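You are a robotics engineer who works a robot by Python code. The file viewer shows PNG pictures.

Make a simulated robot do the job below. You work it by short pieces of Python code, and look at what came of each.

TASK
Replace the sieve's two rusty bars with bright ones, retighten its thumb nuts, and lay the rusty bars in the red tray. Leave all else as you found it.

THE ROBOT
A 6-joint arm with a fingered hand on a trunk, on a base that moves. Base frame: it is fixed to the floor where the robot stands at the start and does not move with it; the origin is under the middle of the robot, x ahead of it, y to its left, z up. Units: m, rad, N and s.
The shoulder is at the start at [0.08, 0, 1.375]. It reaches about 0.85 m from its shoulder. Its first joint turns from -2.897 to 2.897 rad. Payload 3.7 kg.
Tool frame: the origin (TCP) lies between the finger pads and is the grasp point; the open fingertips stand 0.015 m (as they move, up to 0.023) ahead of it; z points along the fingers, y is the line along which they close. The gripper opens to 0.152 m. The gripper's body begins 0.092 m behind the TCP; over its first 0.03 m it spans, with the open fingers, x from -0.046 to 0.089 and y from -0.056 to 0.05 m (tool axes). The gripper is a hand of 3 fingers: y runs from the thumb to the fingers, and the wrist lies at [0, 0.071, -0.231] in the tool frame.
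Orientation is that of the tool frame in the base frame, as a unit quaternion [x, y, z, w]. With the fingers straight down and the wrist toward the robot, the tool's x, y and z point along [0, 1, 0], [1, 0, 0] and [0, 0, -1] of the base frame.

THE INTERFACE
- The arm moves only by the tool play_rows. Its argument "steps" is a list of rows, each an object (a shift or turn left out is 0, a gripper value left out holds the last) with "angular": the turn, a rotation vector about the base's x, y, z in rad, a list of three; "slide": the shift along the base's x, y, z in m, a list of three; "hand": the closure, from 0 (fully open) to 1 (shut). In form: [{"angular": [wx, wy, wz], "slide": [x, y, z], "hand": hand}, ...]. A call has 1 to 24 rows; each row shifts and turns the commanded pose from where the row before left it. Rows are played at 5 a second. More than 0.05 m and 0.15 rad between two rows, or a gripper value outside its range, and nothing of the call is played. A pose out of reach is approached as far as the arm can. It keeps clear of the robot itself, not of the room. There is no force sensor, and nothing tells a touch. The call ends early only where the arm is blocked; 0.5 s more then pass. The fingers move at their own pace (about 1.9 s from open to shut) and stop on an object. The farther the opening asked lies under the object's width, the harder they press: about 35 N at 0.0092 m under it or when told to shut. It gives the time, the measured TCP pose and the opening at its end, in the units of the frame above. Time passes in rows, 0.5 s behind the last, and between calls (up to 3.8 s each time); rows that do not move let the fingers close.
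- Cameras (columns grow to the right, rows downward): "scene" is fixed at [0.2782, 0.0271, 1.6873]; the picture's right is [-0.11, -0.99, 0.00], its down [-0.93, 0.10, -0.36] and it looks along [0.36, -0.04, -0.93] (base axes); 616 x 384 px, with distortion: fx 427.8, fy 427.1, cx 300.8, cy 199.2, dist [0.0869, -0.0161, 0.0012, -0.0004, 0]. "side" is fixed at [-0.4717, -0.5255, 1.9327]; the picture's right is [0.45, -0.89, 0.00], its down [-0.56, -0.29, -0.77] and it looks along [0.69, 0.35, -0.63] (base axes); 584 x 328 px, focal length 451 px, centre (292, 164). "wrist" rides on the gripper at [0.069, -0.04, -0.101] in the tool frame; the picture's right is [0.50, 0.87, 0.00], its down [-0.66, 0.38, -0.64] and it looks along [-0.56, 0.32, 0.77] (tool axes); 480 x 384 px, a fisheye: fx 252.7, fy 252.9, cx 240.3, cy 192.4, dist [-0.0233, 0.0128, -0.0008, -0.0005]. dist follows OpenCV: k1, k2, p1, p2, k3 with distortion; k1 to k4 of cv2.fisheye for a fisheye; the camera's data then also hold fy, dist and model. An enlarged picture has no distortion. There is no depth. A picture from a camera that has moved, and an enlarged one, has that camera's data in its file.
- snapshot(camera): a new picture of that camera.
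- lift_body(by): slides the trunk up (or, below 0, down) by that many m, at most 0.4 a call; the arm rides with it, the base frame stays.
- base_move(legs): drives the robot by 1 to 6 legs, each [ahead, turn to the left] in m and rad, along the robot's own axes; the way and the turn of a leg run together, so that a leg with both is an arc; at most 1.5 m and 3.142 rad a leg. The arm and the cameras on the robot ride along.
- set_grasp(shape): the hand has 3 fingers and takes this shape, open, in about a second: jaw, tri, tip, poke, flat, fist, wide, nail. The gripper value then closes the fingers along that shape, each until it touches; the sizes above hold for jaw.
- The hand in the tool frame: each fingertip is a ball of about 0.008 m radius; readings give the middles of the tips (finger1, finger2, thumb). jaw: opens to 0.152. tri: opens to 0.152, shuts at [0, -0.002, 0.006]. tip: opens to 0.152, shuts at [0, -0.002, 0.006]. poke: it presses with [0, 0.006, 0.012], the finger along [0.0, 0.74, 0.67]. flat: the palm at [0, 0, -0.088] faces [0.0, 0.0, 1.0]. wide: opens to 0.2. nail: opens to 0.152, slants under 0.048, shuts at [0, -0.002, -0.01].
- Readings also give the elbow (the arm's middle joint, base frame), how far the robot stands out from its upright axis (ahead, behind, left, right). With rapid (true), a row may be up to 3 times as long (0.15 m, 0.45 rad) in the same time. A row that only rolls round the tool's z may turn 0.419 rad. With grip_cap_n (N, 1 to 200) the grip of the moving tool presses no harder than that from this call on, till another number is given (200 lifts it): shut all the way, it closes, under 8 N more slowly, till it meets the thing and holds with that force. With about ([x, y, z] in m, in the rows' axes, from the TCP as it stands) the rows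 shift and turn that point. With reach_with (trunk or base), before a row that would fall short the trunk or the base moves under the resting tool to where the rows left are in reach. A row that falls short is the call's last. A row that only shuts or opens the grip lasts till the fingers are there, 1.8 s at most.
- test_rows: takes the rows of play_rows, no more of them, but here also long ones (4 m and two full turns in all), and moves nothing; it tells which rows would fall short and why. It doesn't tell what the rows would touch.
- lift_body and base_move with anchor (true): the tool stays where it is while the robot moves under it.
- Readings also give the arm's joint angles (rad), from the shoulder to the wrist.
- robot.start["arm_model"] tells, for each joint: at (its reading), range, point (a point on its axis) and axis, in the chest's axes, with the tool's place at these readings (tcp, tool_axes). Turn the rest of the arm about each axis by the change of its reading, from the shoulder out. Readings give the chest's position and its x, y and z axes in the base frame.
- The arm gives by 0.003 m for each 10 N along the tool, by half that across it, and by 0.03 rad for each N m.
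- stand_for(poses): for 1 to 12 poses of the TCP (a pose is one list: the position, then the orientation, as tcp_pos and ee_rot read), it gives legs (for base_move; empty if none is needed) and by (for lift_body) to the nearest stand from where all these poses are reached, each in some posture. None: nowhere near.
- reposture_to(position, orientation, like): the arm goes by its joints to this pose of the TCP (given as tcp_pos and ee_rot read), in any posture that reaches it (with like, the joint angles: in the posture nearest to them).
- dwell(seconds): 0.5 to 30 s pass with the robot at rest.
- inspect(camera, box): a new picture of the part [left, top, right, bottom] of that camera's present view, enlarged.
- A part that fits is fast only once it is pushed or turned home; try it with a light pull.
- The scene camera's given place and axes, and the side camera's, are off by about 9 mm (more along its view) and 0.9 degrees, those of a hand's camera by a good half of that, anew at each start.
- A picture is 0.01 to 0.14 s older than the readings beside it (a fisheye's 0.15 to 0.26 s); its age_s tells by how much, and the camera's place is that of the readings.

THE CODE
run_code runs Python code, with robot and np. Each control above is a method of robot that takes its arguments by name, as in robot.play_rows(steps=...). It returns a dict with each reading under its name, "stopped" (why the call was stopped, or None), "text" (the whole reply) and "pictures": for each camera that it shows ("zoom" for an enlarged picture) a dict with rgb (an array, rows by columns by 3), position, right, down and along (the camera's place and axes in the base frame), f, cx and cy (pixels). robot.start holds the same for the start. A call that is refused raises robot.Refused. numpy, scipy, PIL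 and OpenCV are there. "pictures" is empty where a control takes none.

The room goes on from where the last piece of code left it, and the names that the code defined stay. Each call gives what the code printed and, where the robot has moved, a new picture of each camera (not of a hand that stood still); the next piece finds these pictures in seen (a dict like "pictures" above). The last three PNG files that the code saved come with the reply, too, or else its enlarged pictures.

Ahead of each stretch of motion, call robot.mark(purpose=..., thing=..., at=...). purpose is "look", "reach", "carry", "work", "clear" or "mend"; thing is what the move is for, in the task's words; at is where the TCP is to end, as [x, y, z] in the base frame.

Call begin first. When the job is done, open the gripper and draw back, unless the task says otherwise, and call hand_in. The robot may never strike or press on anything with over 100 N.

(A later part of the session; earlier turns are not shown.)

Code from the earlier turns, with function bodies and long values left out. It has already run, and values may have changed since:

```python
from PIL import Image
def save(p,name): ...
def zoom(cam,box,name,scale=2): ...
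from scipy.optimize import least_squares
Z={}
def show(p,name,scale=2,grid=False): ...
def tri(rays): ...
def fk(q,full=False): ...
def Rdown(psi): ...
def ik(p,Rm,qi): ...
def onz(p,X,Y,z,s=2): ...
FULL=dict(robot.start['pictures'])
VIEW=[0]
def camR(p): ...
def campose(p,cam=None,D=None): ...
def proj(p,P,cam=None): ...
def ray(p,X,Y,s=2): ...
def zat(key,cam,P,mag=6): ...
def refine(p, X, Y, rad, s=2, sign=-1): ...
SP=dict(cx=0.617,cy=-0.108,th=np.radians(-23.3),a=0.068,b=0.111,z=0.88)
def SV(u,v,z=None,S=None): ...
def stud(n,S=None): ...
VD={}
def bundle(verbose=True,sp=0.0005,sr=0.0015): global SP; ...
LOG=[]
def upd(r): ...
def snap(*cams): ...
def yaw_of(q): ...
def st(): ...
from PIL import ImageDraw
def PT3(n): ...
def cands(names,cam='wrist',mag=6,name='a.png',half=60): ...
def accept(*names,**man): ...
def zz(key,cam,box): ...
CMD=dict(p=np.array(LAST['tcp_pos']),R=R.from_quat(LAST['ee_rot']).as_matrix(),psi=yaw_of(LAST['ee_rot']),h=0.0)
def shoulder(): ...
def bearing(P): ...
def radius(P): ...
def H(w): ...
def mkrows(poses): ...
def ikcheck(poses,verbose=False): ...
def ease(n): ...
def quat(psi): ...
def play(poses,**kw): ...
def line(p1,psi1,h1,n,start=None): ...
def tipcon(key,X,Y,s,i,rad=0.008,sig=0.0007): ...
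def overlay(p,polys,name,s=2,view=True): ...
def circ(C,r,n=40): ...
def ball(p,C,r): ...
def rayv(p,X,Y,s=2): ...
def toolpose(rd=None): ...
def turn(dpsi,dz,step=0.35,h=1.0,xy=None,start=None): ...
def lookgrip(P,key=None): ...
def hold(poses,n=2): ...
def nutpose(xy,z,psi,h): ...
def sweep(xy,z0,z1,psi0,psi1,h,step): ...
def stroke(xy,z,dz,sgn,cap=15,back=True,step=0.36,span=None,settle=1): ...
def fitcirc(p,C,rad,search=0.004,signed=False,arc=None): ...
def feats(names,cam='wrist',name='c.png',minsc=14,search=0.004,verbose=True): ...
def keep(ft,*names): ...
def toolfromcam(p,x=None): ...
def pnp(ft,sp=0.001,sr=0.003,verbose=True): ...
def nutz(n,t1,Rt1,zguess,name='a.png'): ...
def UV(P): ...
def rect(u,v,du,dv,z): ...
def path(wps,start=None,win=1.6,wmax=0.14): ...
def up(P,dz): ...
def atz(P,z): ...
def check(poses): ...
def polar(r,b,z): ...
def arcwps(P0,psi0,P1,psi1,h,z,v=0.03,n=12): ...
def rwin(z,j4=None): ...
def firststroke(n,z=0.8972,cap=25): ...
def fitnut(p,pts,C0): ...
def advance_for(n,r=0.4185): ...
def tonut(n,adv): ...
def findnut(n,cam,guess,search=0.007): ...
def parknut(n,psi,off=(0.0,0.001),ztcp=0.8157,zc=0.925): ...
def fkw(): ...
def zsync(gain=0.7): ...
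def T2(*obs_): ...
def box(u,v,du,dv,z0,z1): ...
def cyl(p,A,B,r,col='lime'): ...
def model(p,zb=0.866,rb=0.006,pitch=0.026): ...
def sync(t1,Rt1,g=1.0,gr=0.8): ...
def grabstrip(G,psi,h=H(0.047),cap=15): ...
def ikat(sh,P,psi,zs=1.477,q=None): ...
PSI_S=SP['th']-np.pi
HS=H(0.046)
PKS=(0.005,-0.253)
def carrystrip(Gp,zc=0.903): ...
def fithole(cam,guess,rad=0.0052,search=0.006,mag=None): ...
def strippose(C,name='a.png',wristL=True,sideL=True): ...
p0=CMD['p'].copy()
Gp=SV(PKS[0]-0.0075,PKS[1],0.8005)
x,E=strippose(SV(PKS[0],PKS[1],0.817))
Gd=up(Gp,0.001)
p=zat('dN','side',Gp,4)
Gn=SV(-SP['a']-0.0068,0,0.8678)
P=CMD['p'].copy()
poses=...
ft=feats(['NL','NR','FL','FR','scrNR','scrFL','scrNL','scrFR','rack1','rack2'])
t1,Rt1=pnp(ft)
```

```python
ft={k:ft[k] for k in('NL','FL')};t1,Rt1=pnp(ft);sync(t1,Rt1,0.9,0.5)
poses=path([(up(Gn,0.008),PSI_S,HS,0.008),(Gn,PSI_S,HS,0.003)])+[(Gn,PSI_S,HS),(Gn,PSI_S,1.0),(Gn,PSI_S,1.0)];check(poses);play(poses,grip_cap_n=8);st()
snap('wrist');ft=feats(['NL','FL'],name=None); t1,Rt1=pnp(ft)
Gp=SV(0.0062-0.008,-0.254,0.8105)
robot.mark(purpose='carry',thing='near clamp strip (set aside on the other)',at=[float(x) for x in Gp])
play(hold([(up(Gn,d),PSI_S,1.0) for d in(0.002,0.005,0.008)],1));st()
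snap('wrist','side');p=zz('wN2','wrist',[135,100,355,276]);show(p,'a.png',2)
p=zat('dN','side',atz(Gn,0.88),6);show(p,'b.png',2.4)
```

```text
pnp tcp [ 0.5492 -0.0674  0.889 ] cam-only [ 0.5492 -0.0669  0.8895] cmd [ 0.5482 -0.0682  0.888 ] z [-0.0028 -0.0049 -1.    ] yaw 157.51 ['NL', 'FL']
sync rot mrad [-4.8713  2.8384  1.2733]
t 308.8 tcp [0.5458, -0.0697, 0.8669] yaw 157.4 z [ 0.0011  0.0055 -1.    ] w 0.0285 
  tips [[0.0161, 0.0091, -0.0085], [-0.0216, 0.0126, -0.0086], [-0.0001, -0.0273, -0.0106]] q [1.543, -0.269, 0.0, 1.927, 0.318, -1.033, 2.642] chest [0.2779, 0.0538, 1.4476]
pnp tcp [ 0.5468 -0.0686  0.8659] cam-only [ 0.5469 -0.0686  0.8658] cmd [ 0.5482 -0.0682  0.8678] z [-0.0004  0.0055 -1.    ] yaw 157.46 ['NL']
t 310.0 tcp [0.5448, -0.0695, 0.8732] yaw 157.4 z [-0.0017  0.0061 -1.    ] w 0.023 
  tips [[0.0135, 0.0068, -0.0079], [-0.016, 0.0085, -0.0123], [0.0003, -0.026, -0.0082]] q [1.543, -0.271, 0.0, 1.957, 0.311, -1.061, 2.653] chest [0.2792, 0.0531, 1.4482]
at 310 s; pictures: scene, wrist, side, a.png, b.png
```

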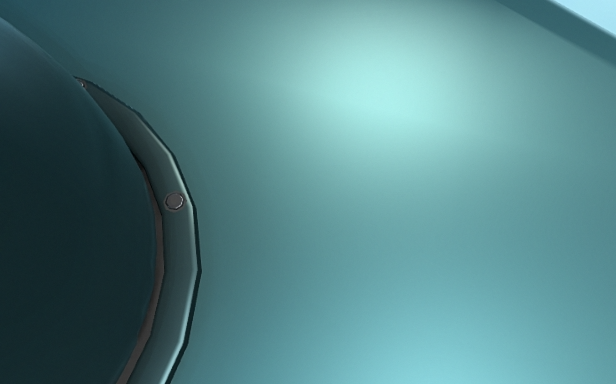

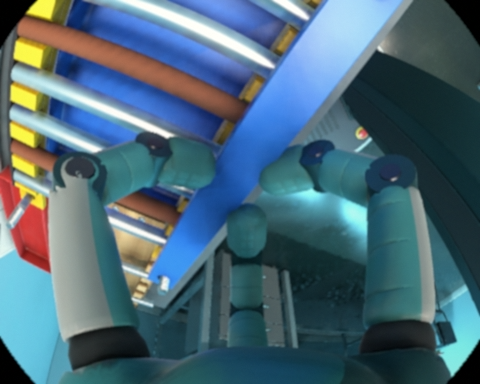

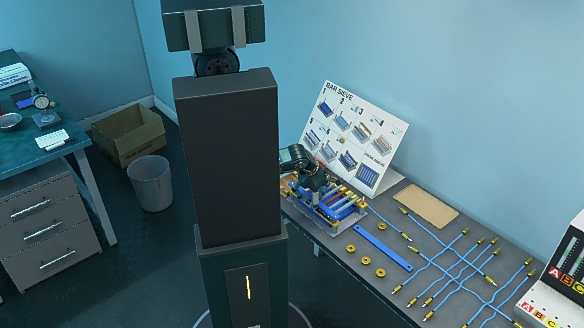

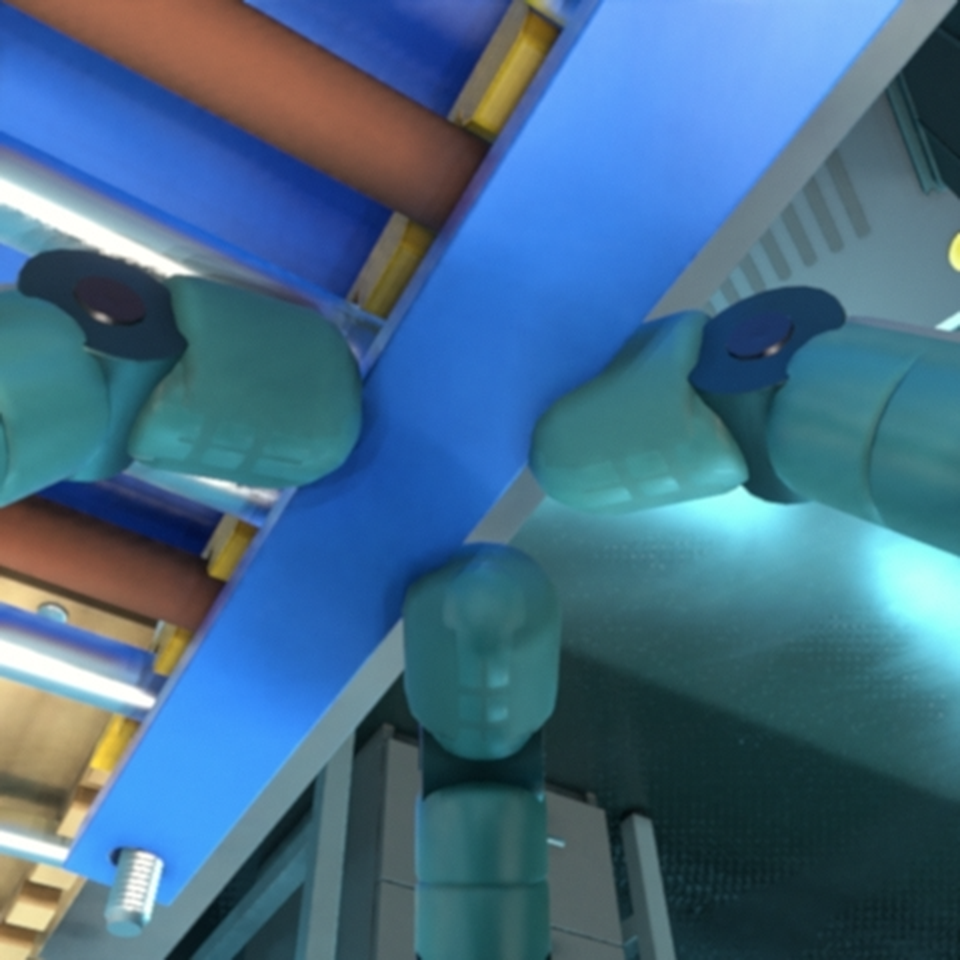

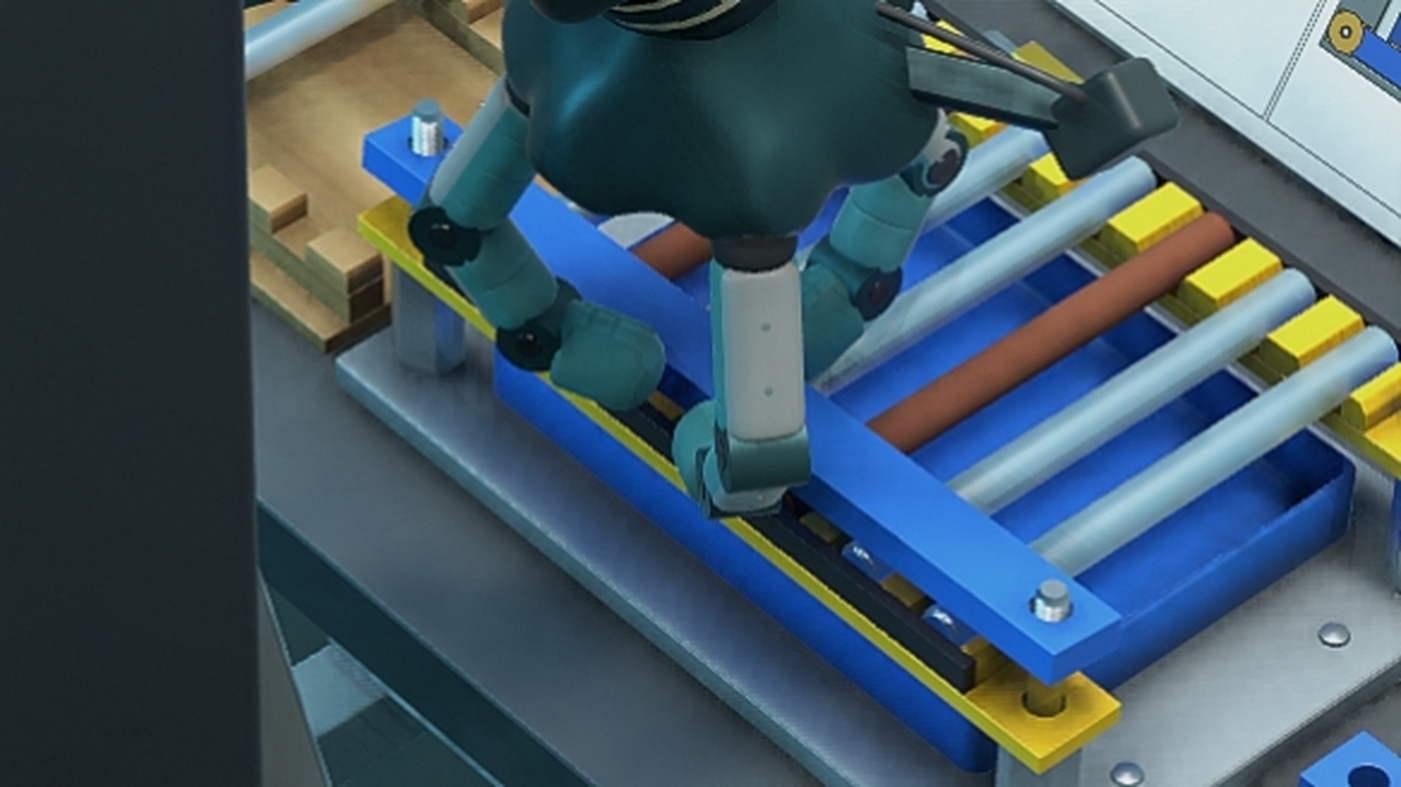

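```python
ft=feats(['NL','FL'],name=None); t1,Rt1=pnp(ft);print(UV(t1),UV(CMD['p']))
ims=[]
for cam,n in(('side','NR'),('side','NL'),('wrist','NL')):
    p=zat('tmp',cam,up(stud(n),-0.008));u,v=proj(p,up(stud(n),-0.008))[0];o,Rc=campose(p);k=p['f']/((stud(n)-o)@Rc[:,2]);h=int(k*0.022)
    ims.append(np.asarray(Image.fromarray(np.asarray(p['rgb']).astype(np.uint8)).crop((int(u)-h,int(v)-h,int(u)+h,int(v)+h)).resize((450,450),Image.LANCZOS)))
Image.fromarray(np.hstack(ims)).save('a.png')
for rd in LOG[-4:]: print(rd['tcp_pos'],rd['chest position'],np.array(rd['chest axes']).T@fk(np.array(rd['joint angles']))[0]+rd['chest position'])
```

```text
pnp tcp [ 0.5456 -0.0686  0.8729] cam-only [ 0.545  -0.0689  0.8723] cmd [ 0.5482 -0.0682  0.8758] z [-0.0007  0.0069 -1.    ] yaw 157.44 ['NL']
[-0.0751 -0.0013  0.8729] [-0.0728  0.      0.8758]
[0.5163, -0.3289, 0.8002] [0.2783, 0.0547, 1.4478] [ 0.5148 -0.3282  0.8011]
[0.5483, -0.0683, 0.8894] [0.2782, 0.0548, 1.4478] [ 0.5469 -0.0672  0.8896]
[0.5458, -0.0697, 0.8669] [0.2779, 0.0538, 1.4476] [ 0.5445 -0.07    0.8665]
[0.5448, -0.0695, 0.8732] [0.2792, 0.0531, 1.4482] [ 0.545  -0.0701  0.8744]
at 310 s; pictures: a.png
```

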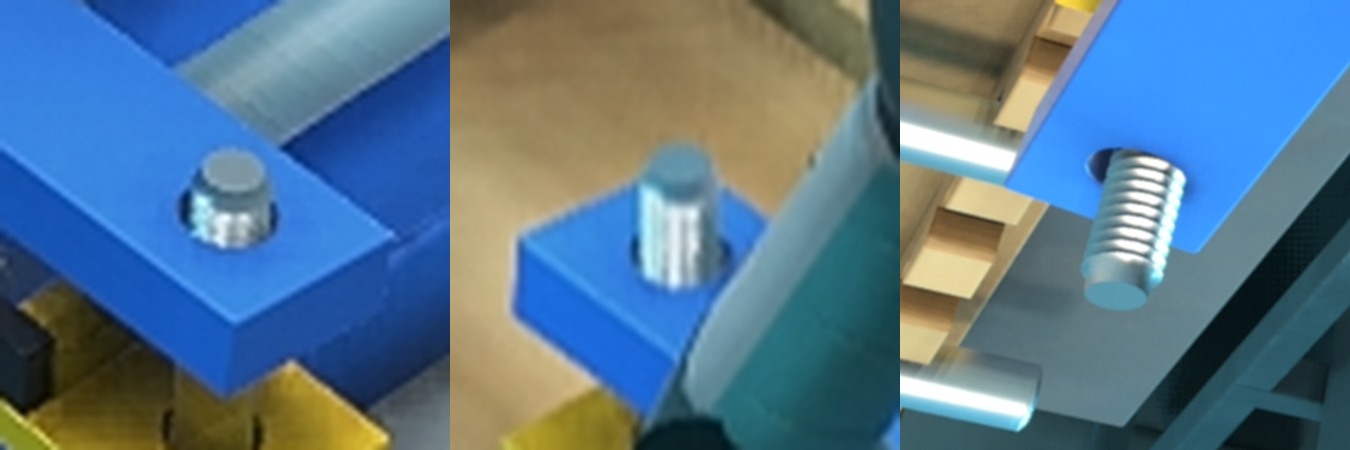

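```python
udir=SV(1,0,0)-SV(0,0,0);vdir=SV(0,1,0)-SV(0,0,0)
P=CMD['p']-0.0022*udir-0.0005*vdir
play(hold([(P,PSI_S,1.0),(P,PSI_S,1.0)]+[(up(P,d),PSI_S,1.0) for d in(0.002,0.005)],2));st()
snap('wrist','side');ft=feats(['NL','FL'],name=None); t1,Rt1=pnp(ft);print(UV(t1),UV(CMD['p']))
p=zz('wN2','wrist',[135,100,355,276]);show(p,'a.png',2)
p=zat('dN','side',atz(Gn,0.88),6);show(p,'b.png',2.4)
```

```text
t 311.3 tcp [0.5445, -0.0698, 0.8783] yaw 157.6 z [-0.      0.0072 -1.    ] w 0.0228 
  tips [[0.0135, 0.0068, -0.0079], [-0.0148, 0.0098, -0.0126], [0.0003, -0.026, -0.0082]] q [1.548, -0.272, 0.0, 1.976, 0.314, -1.079, 2.653] chest [0.2776, 0.0532, 1.4468]
pnp tcp [ 0.5452 -0.0691  0.8776] cam-only [ 0.545  -0.0686  0.8784] cmd [ 0.546  -0.0679  0.8808] z [ 0.0004  0.0077 -1.    ] yaw 157.51 ['NL']
[-0.0753 -0.002   0.8776] [-0.075  -0.0005  0.8808]
at 311 s; pictures: scene, wrist, side, a.png, b.png
```

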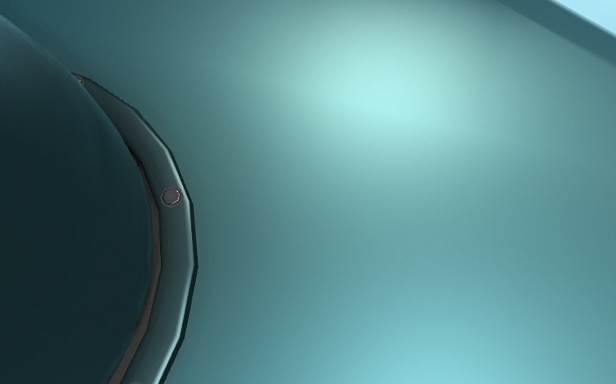

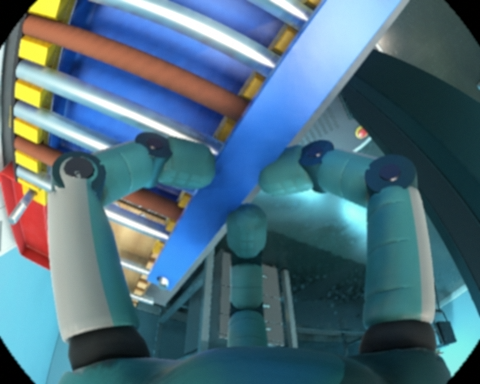

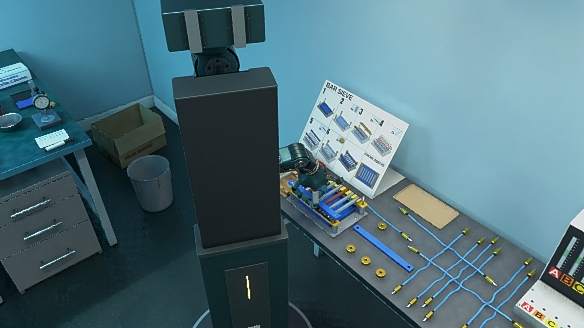

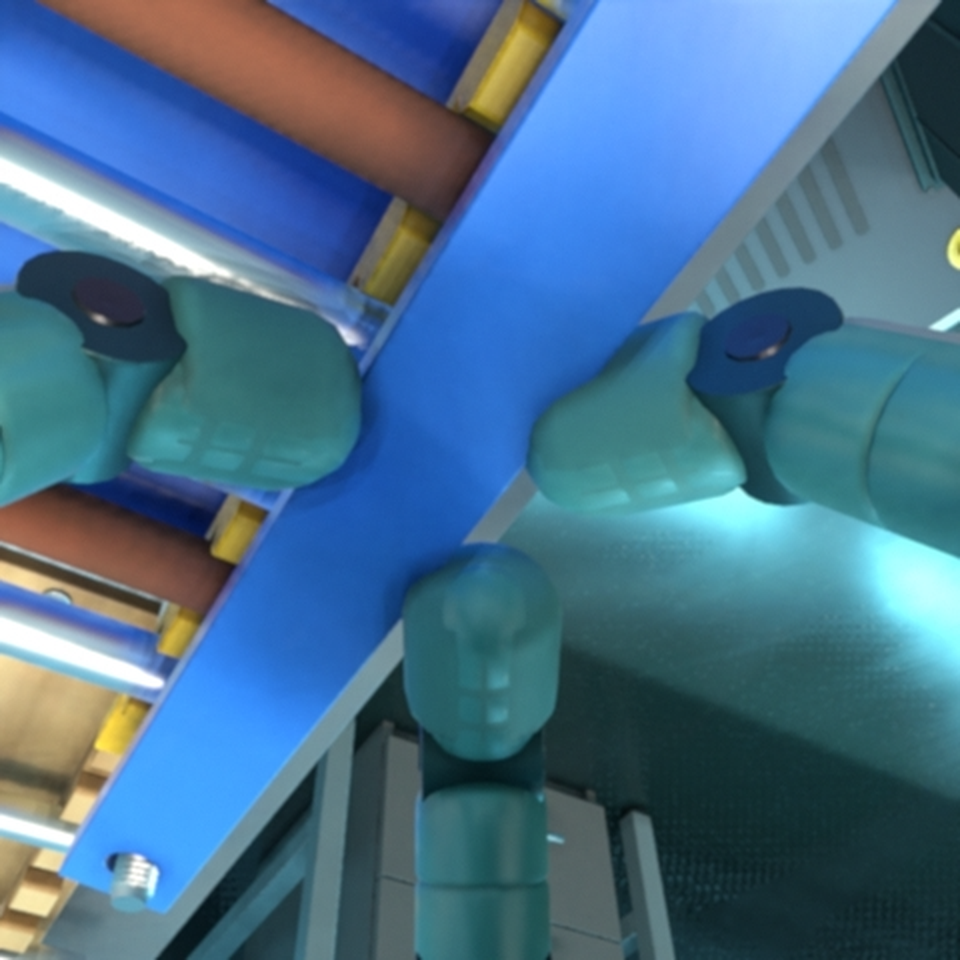

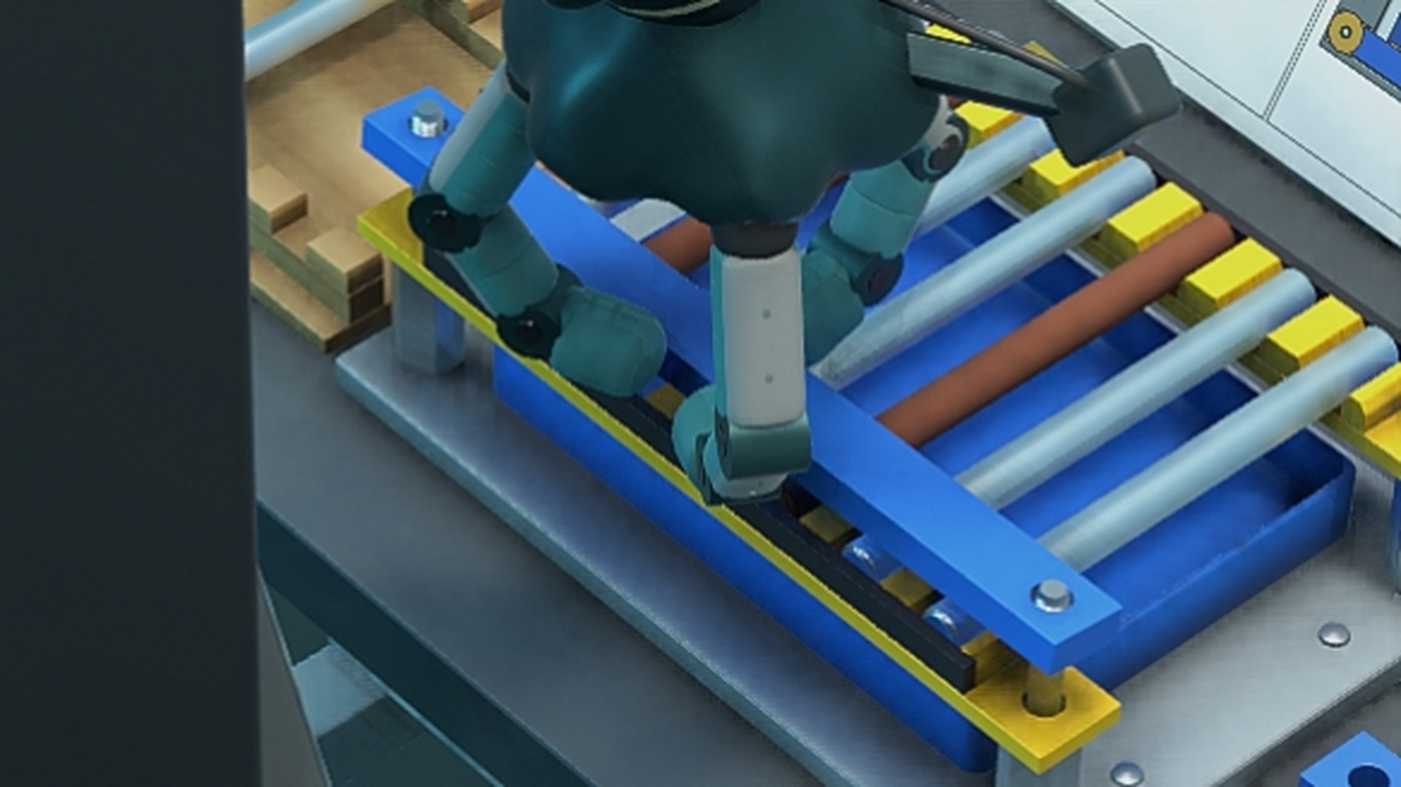

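```python
P=CMD['p'].copy()
play(hold([(up(P,d),PSI_S,1.0) for d in(0.002,0.005,0.008,0.011,0.014,0.016)],2));st()
snap('wrist','side');ft=feats(['NL','FL'],name=None); t1,Rt1=pnp(ft);print(UV(t1),UV(CMD['p']))
p=zz('wN2','wrist',[135,100,355,276]);show(p,'a.png',2)
p=zat('dN','side',atz(Gn,0.89),6);show(p,'b.png',2.4)
x,E=strippose(SV(-SP['a'],0,t1[2]+0.013),name='c.png');print('centre in tool',(x[:3]-t1)@Rt1)
```

```text
t 313.0 tcp [0.5432, -0.0698, 0.8963] yaw 157.6 z [-0.0006  0.0044 -1.    ] w 0.0228 
  tips [[0.0122, 0.0066, -0.0092], [-0.0136, 0.0084, -0.013], [0.0003, -0.026, -0.0082]] q [1.545, -0.276, 0.0, 2.047, 0.302, -1.141, 2.679] chest [0.278, 0.0529, 1.4468]
pnp tcp [ 0.5496 -0.0651  0.8932] cam-only [ 0.5444 -0.068   0.8978] cmd [ 0.546  -0.0679  0.8968] z [-0.0009  0.0043 -1.    ] yaw 157.65 ['NL', 'FL']
[-0.0728  0.0035  0.8932] [-0.075  -0.0005  0.8968]
left [-0.0603  0.1063  0.9044] right [-0.0754 -0.1092  0.9077] yaw err deg -3.99 pitch -0.87 cost 357.81
centre in tool [ 0.0049 -0.0049 -0.0129]
at 313 s; pictures: scene, wrist, side, a.png, b.png, c.png
```

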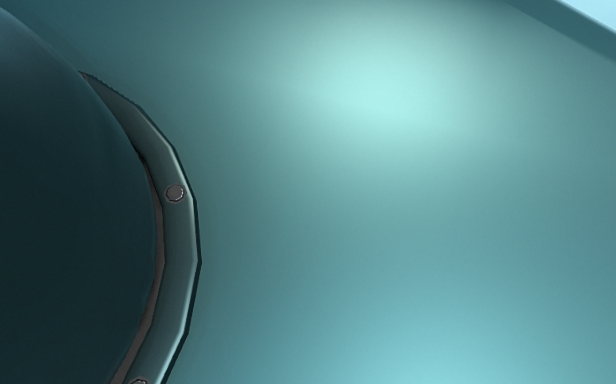

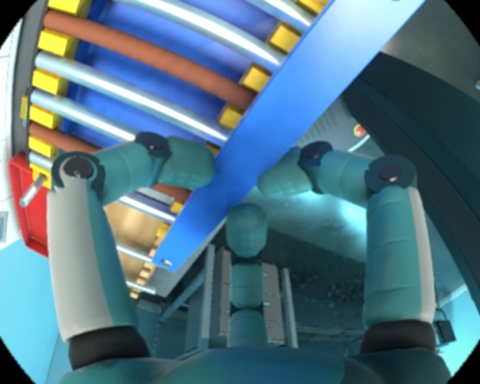

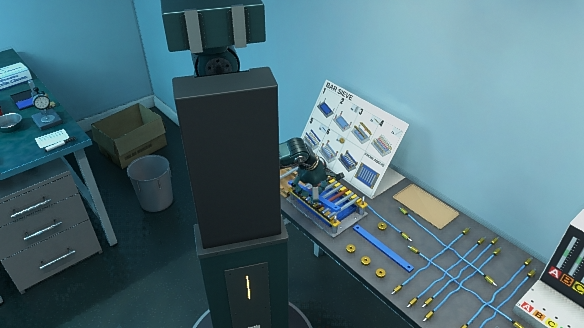

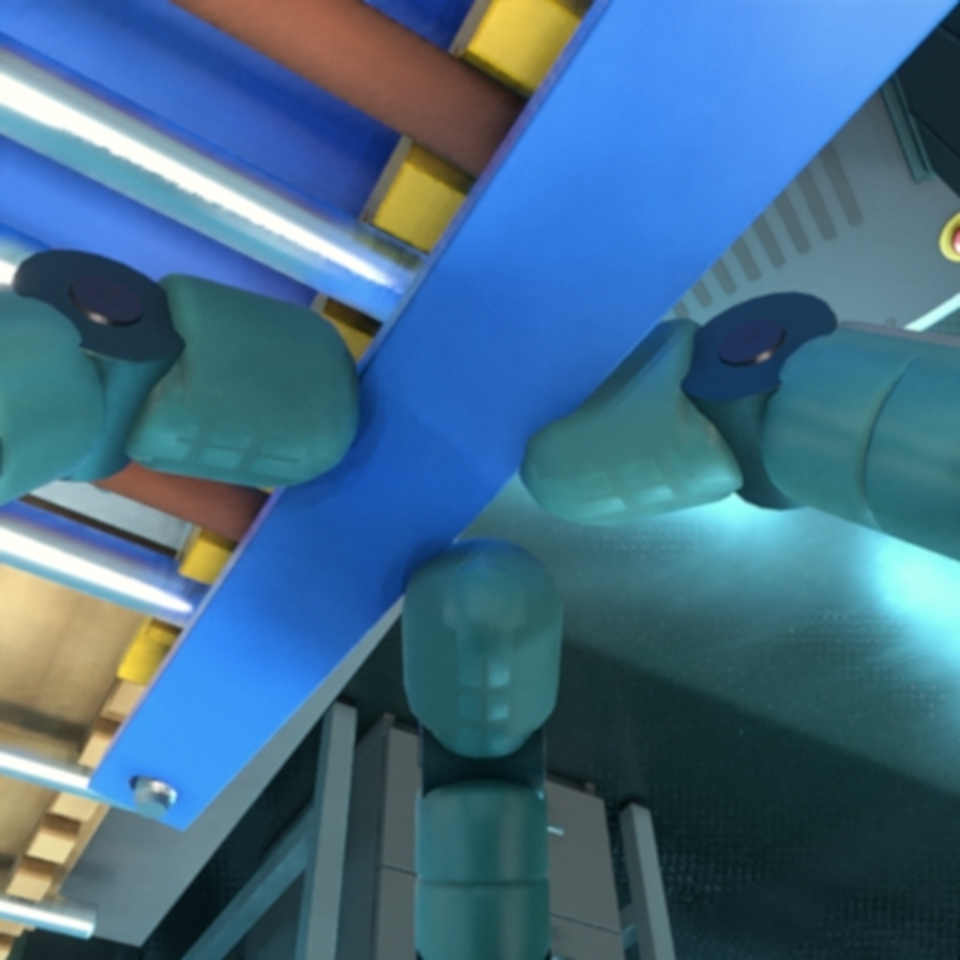

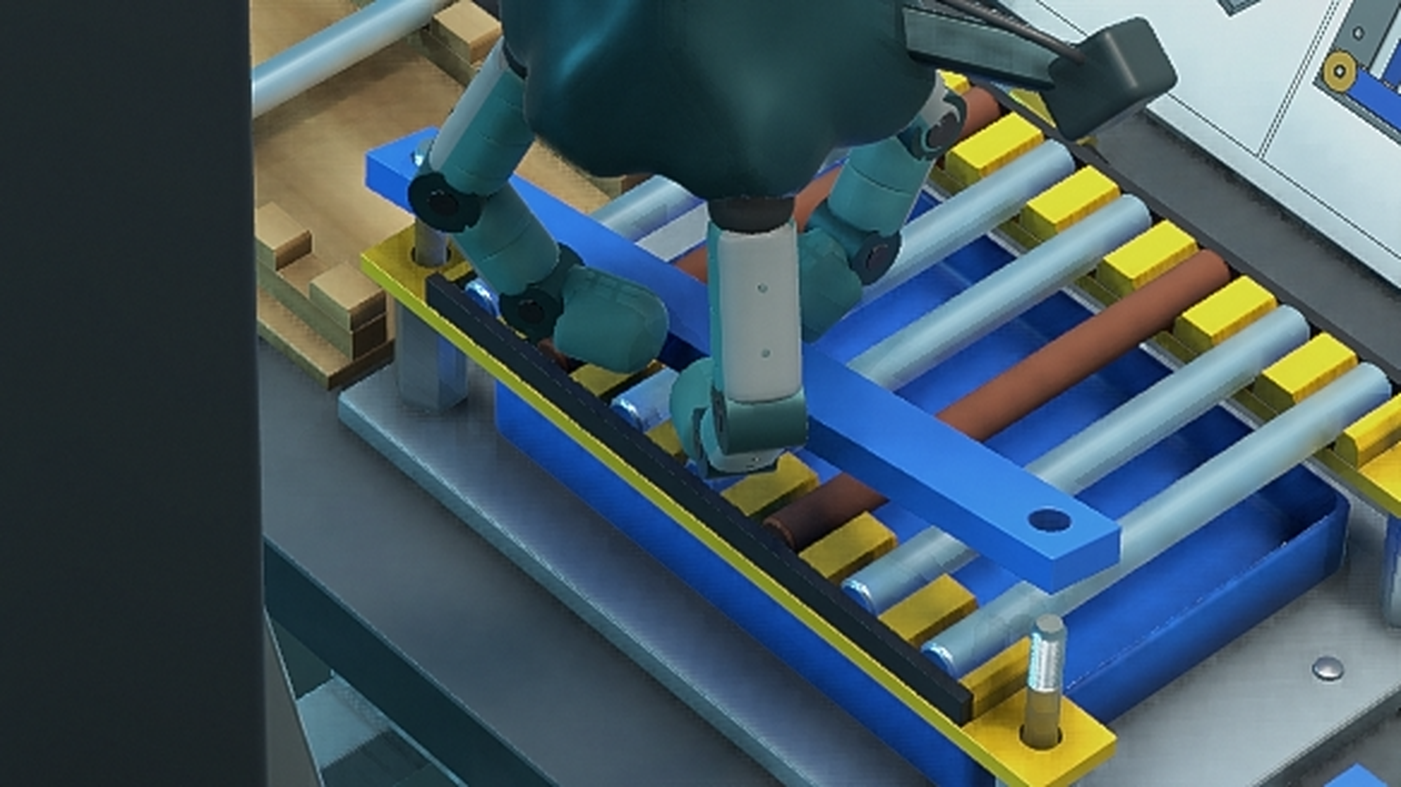

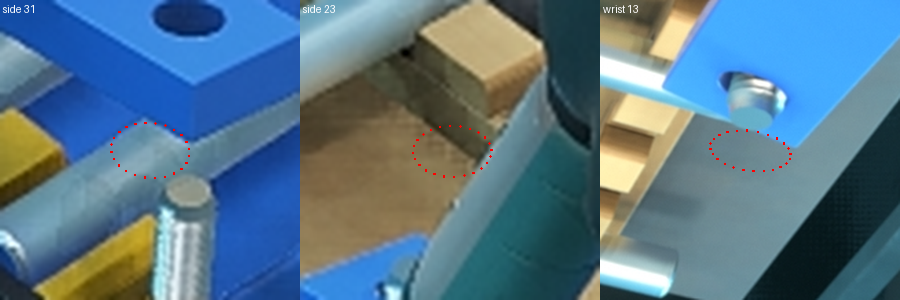

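```python
VD[('wrist',VIEW[0])]=np.zeros(6)
rs,im1=fithole('side',SV(-0.066,-0.105,0.928),0.0047,0.008)
rw,im2=fithole('wrist',SV(-0.066,-0.105,0.928),0.0047,0.008) if proj(FULL['wrist'],SV(-0.066,-0.105,0.928),'wrist')[0][1]>0 else (None,im1)
Image.fromarray(np.hstack([im1,im2])).save('a.png')
Lh=SV(-0.0653,0.108,0.8895)
o,d=rs
ts=np.linspace(1.2,1.7,5001);X=o+np.outer(ts,d);e=np.linalg.norm(X-Lh,axis=1)-0.216
for i in np.where(np.diff(np.sign(e)))[0]: print(UV(X[i]))
show(FULL['wrist'],'b.png',2)
```

```text
[-0.0658 -0.1054  0.9232]
at 313 s; pictures: a.png, b.png
```

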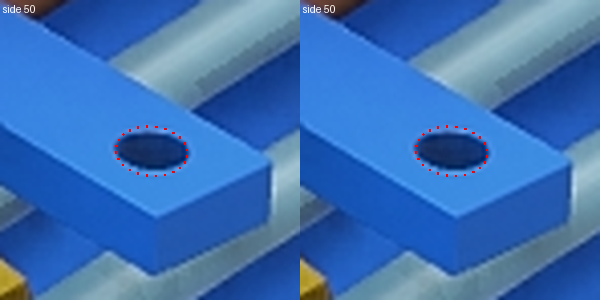

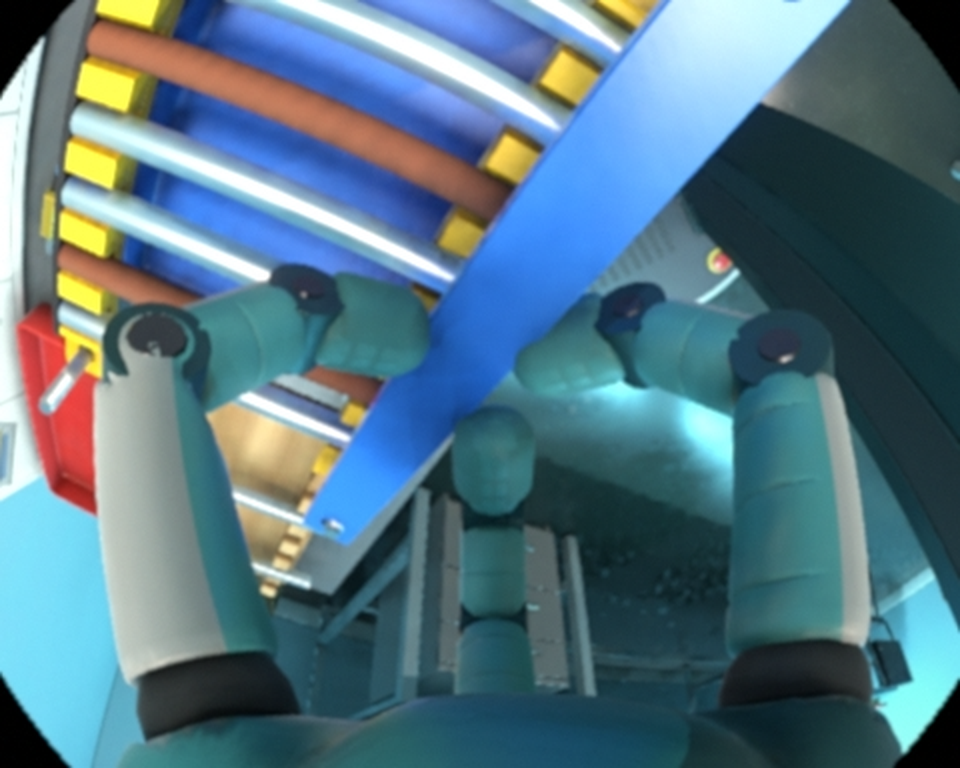

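```python
robot.mark(purpose='mend',thing='near clamp strip (set back and grip anew)',at=[float(x) for x in atz(CMD['p'],0.87)])
P=CMD['p'].copy()
play(hold([(up(P,-d),PSI_S,1.0) for d in(0.003,0.007,0.011,0.014,0.017,0.020)],1));st()
snap('wrist','side')
p=zz('wN2','wrist',[135,100,355,276]);show(p,'a.png',1.5)
p=zat('dN','side',atz(Gn,0.885),6);show(p,'b.png',2.4)
```

```text
t 314.5 tcp [0.544, -0.069, 0.8791] yaw 157.5 z [ 0.0039  0.005  -1.    ] w 0.0234 
  tips [[0.0101, 0.0057, -0.0105], [-0.0142, 0.0082, -0.0138], [-0.0005, -0.0269, -0.0095]] q [1.546, -0.276, 0.0, 1.977, 0.314, -1.072, 2.653] chest [0.2776, 0.0539, 1.4471]
at 315 s; pictures: scene, wrist, side, a.png, b.png
```

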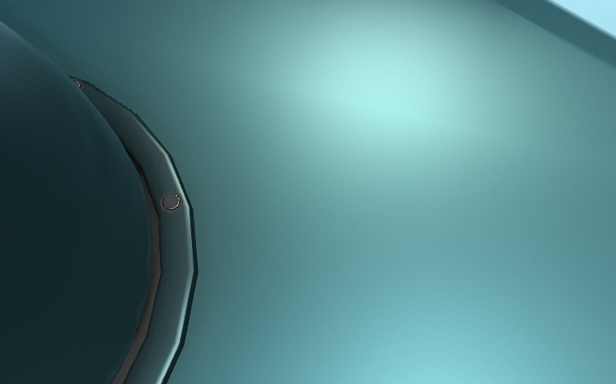

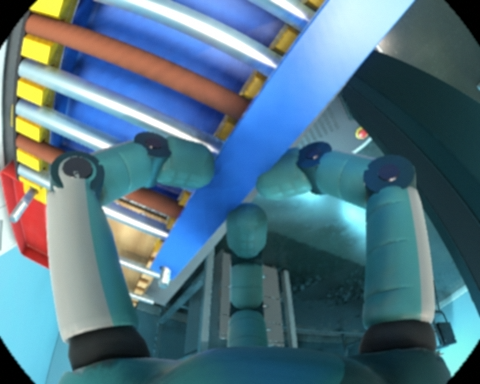

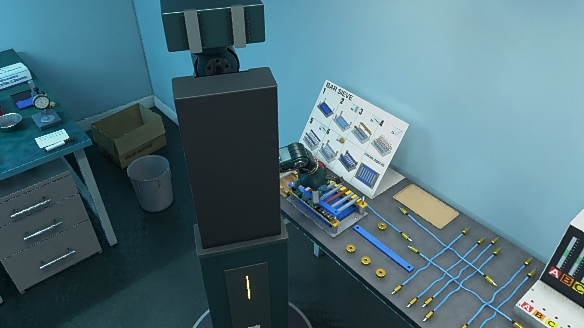

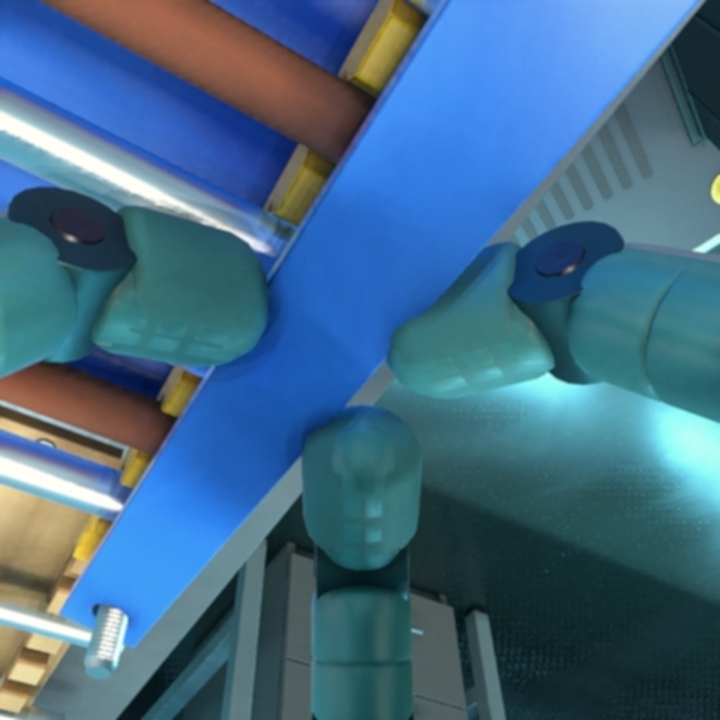

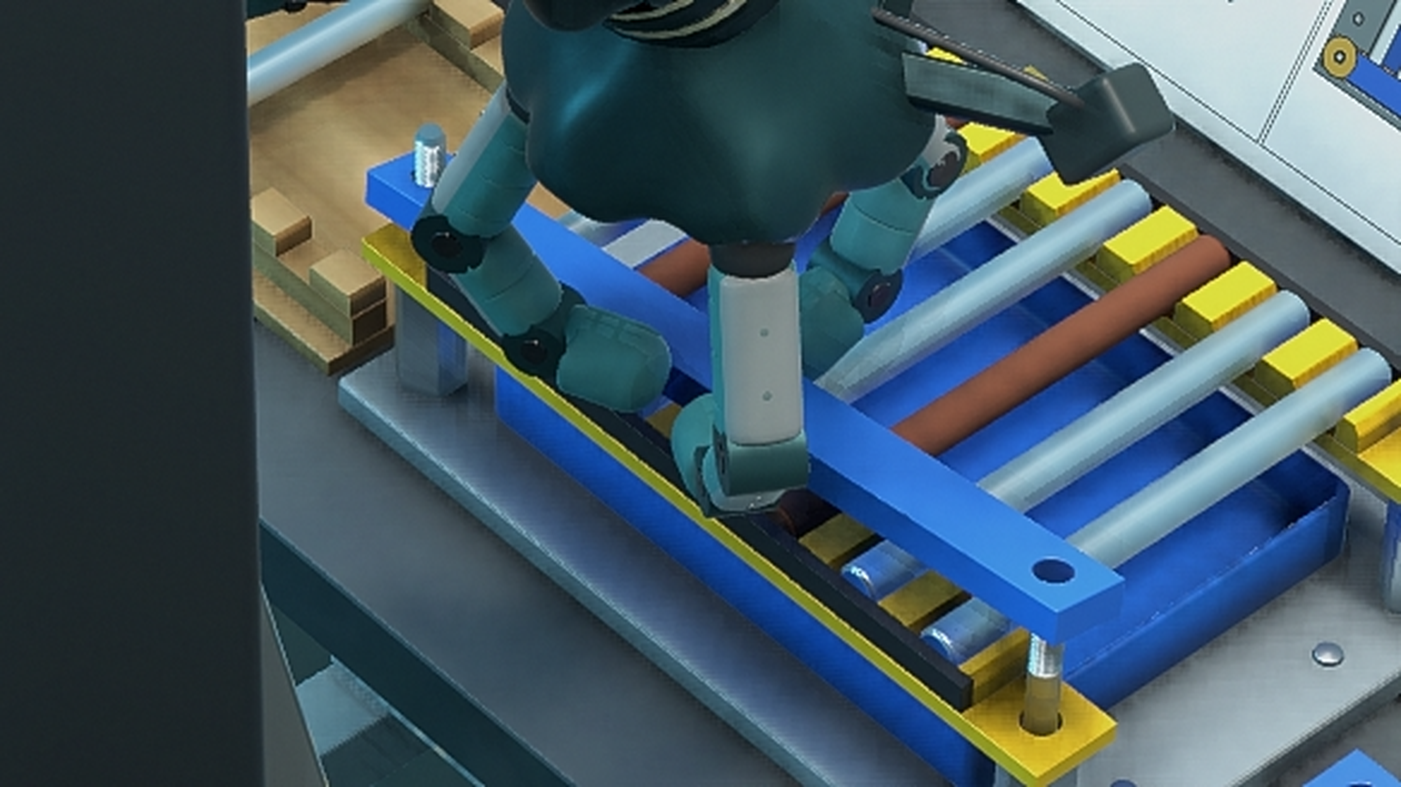

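```python
rs,im1=fithole('side',SV(-0.066,-0.107,0.904),0.0047,0.006)
Lh=SV(-0.0653,0.108,0.8790)
o,d=rs;X=o+np.outer(ts,d);e=np.linalg.norm(X-Lh,axis=1)-0.216
for i in np.where(np.diff(np.sign(e)))[0]: print(UV(X[i]))
for z in(0.902,0.904,0.906): print(UV(o+d*(z-o[2])/d[2]))
Image.fromarray(im1).resize((600,600),Image.LANCZOS).save('a.png')
ft=feats(['NL','FL']); t1,Rt1=pnp(ft);print(UV(t1),UV(CMD['p']))
```

```text
[-0.0644 -0.1067  0.9029]
[-0.0637 -0.1061  0.902 ]
[-0.0652 -0.1075  0.904 ]
[-0.0667 -0.1088  0.906 ]
pnp tcp [ 0.5454 -0.0694  0.8791] cam-only [ 0.5442 -0.0696  0.8785] cmd [ 0.546  -0.0679  0.8768] z [ 0.0047  0.0048 -1.    ] yaw 157.52 ['NL']
[-0.075  -0.0021  0.8791] [-0.075  -0.0005  0.8768]
at 315 s; pictures: a.png, c.png
```

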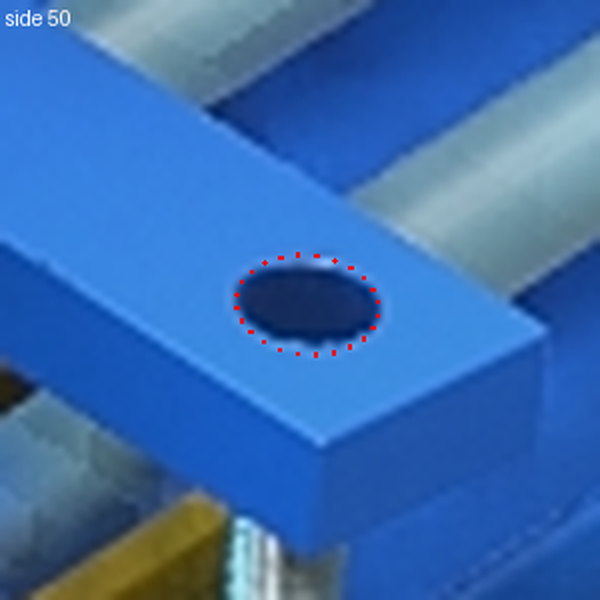

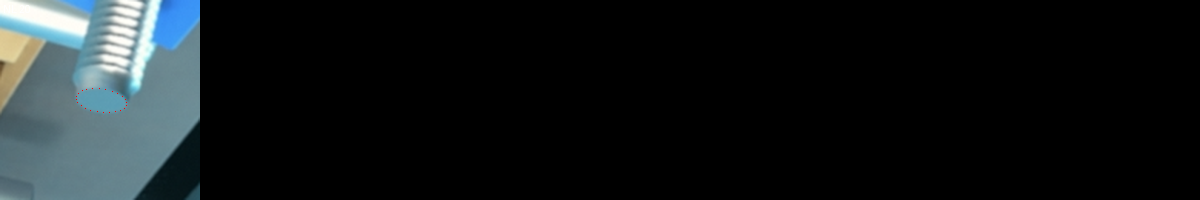

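```python
P=CMD['p']-0.0012*udir
play(hold([(P,PSI_S,1.0),(P,PSI_S,1.0),(up(P,-0.001),PSI_S,1.0),(up(P,-0.002),PSI_S,1.0)],2));st()
snap('wrist','side');ft=feats(['NL','FL'],name=None); t1,Rt1=pnp(ft);print(UV(t1),UV(CMD['p']))
p=zat('dN','side',atz(Gn,0.885),6);show(p,'b.png',2.4)
```

```text
t 315.8 tcp [0.5436, -0.0701, 0.8752] yaw 157.4 z [ 0.0055  0.0061 -1.    ] w 0.0234 
  tips [[0.0107, 0.0056, -0.0086], [-0.0142, 0.0082, -0.0138], [-0.0005, -0.0269, -0.0095]] q [1.55, -0.278, 0.0, 1.965, 0.319, -1.061, 2.646] chest [0.278, 0.0536, 1.4469]
pnp tcp [ 0.5443 -0.0689  0.8748] cam-only [ 0.5427 -0.0687  0.8749] cmd [ 0.5449 -0.0674  0.8748] z [ 0.0031  0.0053 -1.    ] yaw 157.39 ['NL']
[-0.0761 -0.0021  0.8748] [-0.0762 -0.0005  0.8748]
at 316 s; pictures: scene, wrist, side, b.png
```

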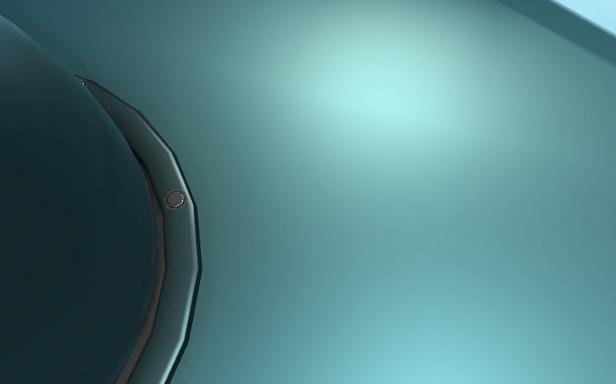

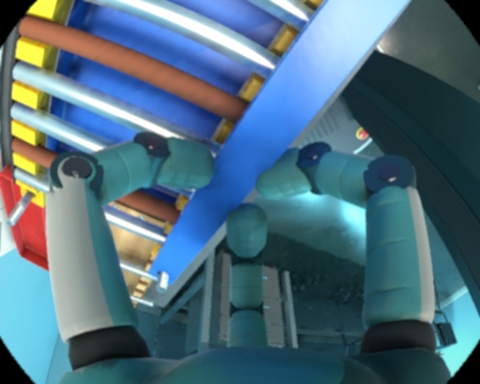

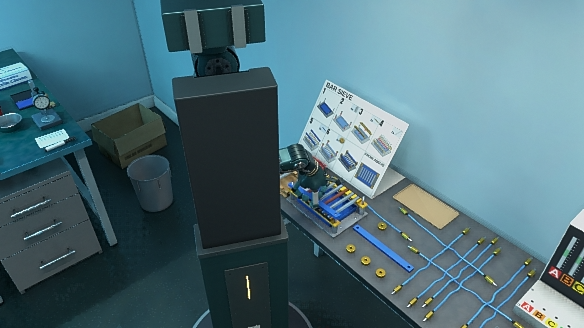

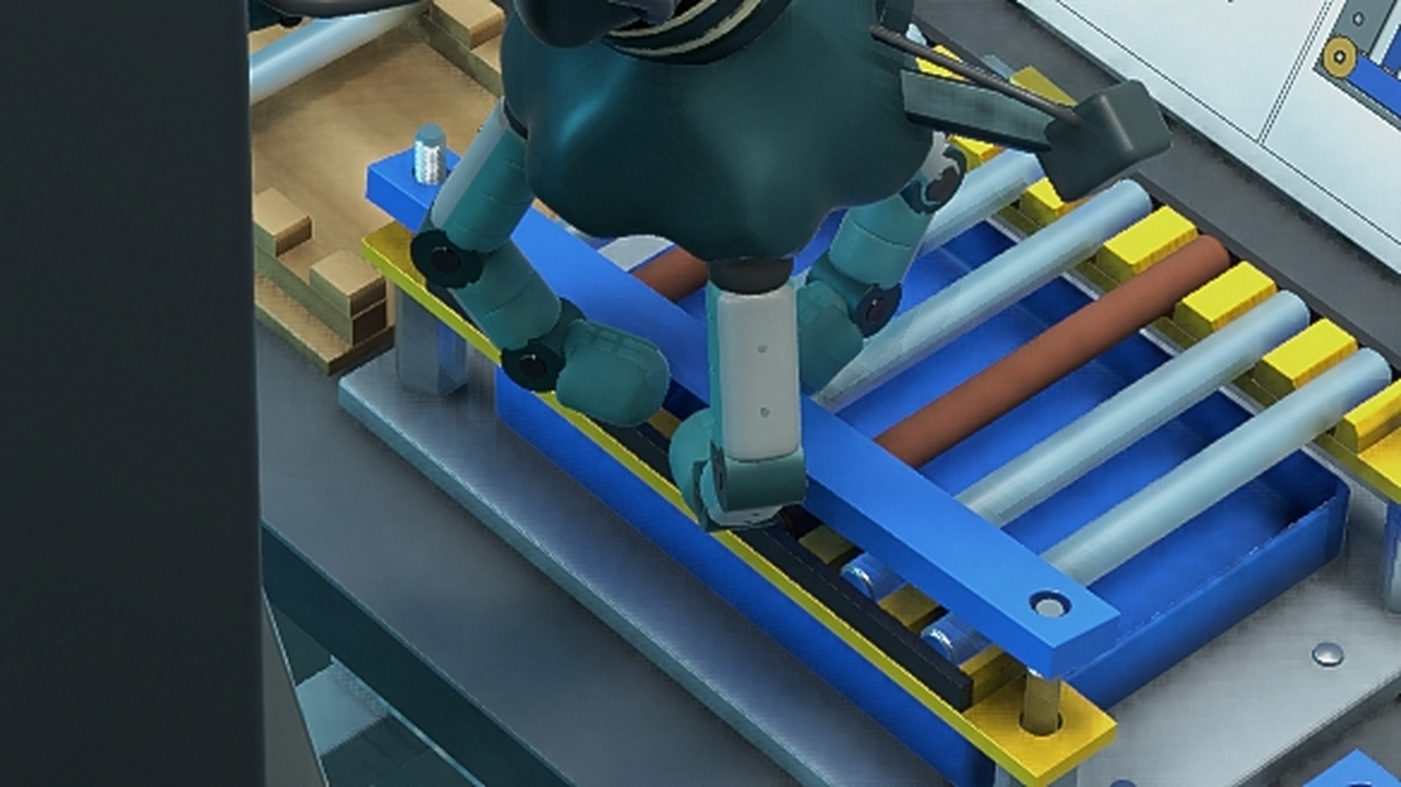

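```python
P=CMD['p'].copy()
Gn=SV(-SP['a']-0.0086,0,0.8682)+np.array([0.001,0.0012,0])*0.8
play([(up(P,-0.003),PSI_S,1.0),(up(P,-0.0055),PSI_S,1.0),(up(P,-0.0055),PSI_S,HS),(Gn,PSI_S,HS),(Gn,PSI_S,HS),(Gn,PSI_S,HS)]);st()
snap('wrist','side');ft=feats(['NL','FL'],name=None); t1,Rt1=pnp(ft);print(UV(t1),UV(CMD['p']))
p=zz('wN2','wrist',[135,100,355,276]);show(p,'a.png',2)
p=zat('dN','side',atz(Gn,0.885),6);show(p,'b.png',2.4)
```

```text
t 317.9 tcp [0.5457, -0.0667, 0.8682] yaw 157.6 z [ 0.0011  0.0055 -1.    ] w 0.0474 
  tips [[0.0273, 0.016, -0.0105], [-0.0263, 0.016, -0.0098], [0.0002, -0.0322, -0.0108]] q [1.532, -0.274, 0.0, 1.939, 0.312, -1.037, 2.653] chest [0.2802, 0.0539, 1.4461]
pnp tcp [ 0.5473 -0.0669  0.8682] cam-only [ 0.5472 -0.067   0.8681] cmd [ 0.5474 -0.0666  0.8682] z [ 0.0008  0.0053 -1.    ] yaw 157.62 ['NL']
[-0.0742  0.0008  0.8682] [-0.0742  0.0012  0.8682]
at 318 s; pictures: scene, wrist, side, a.png, b.png
```

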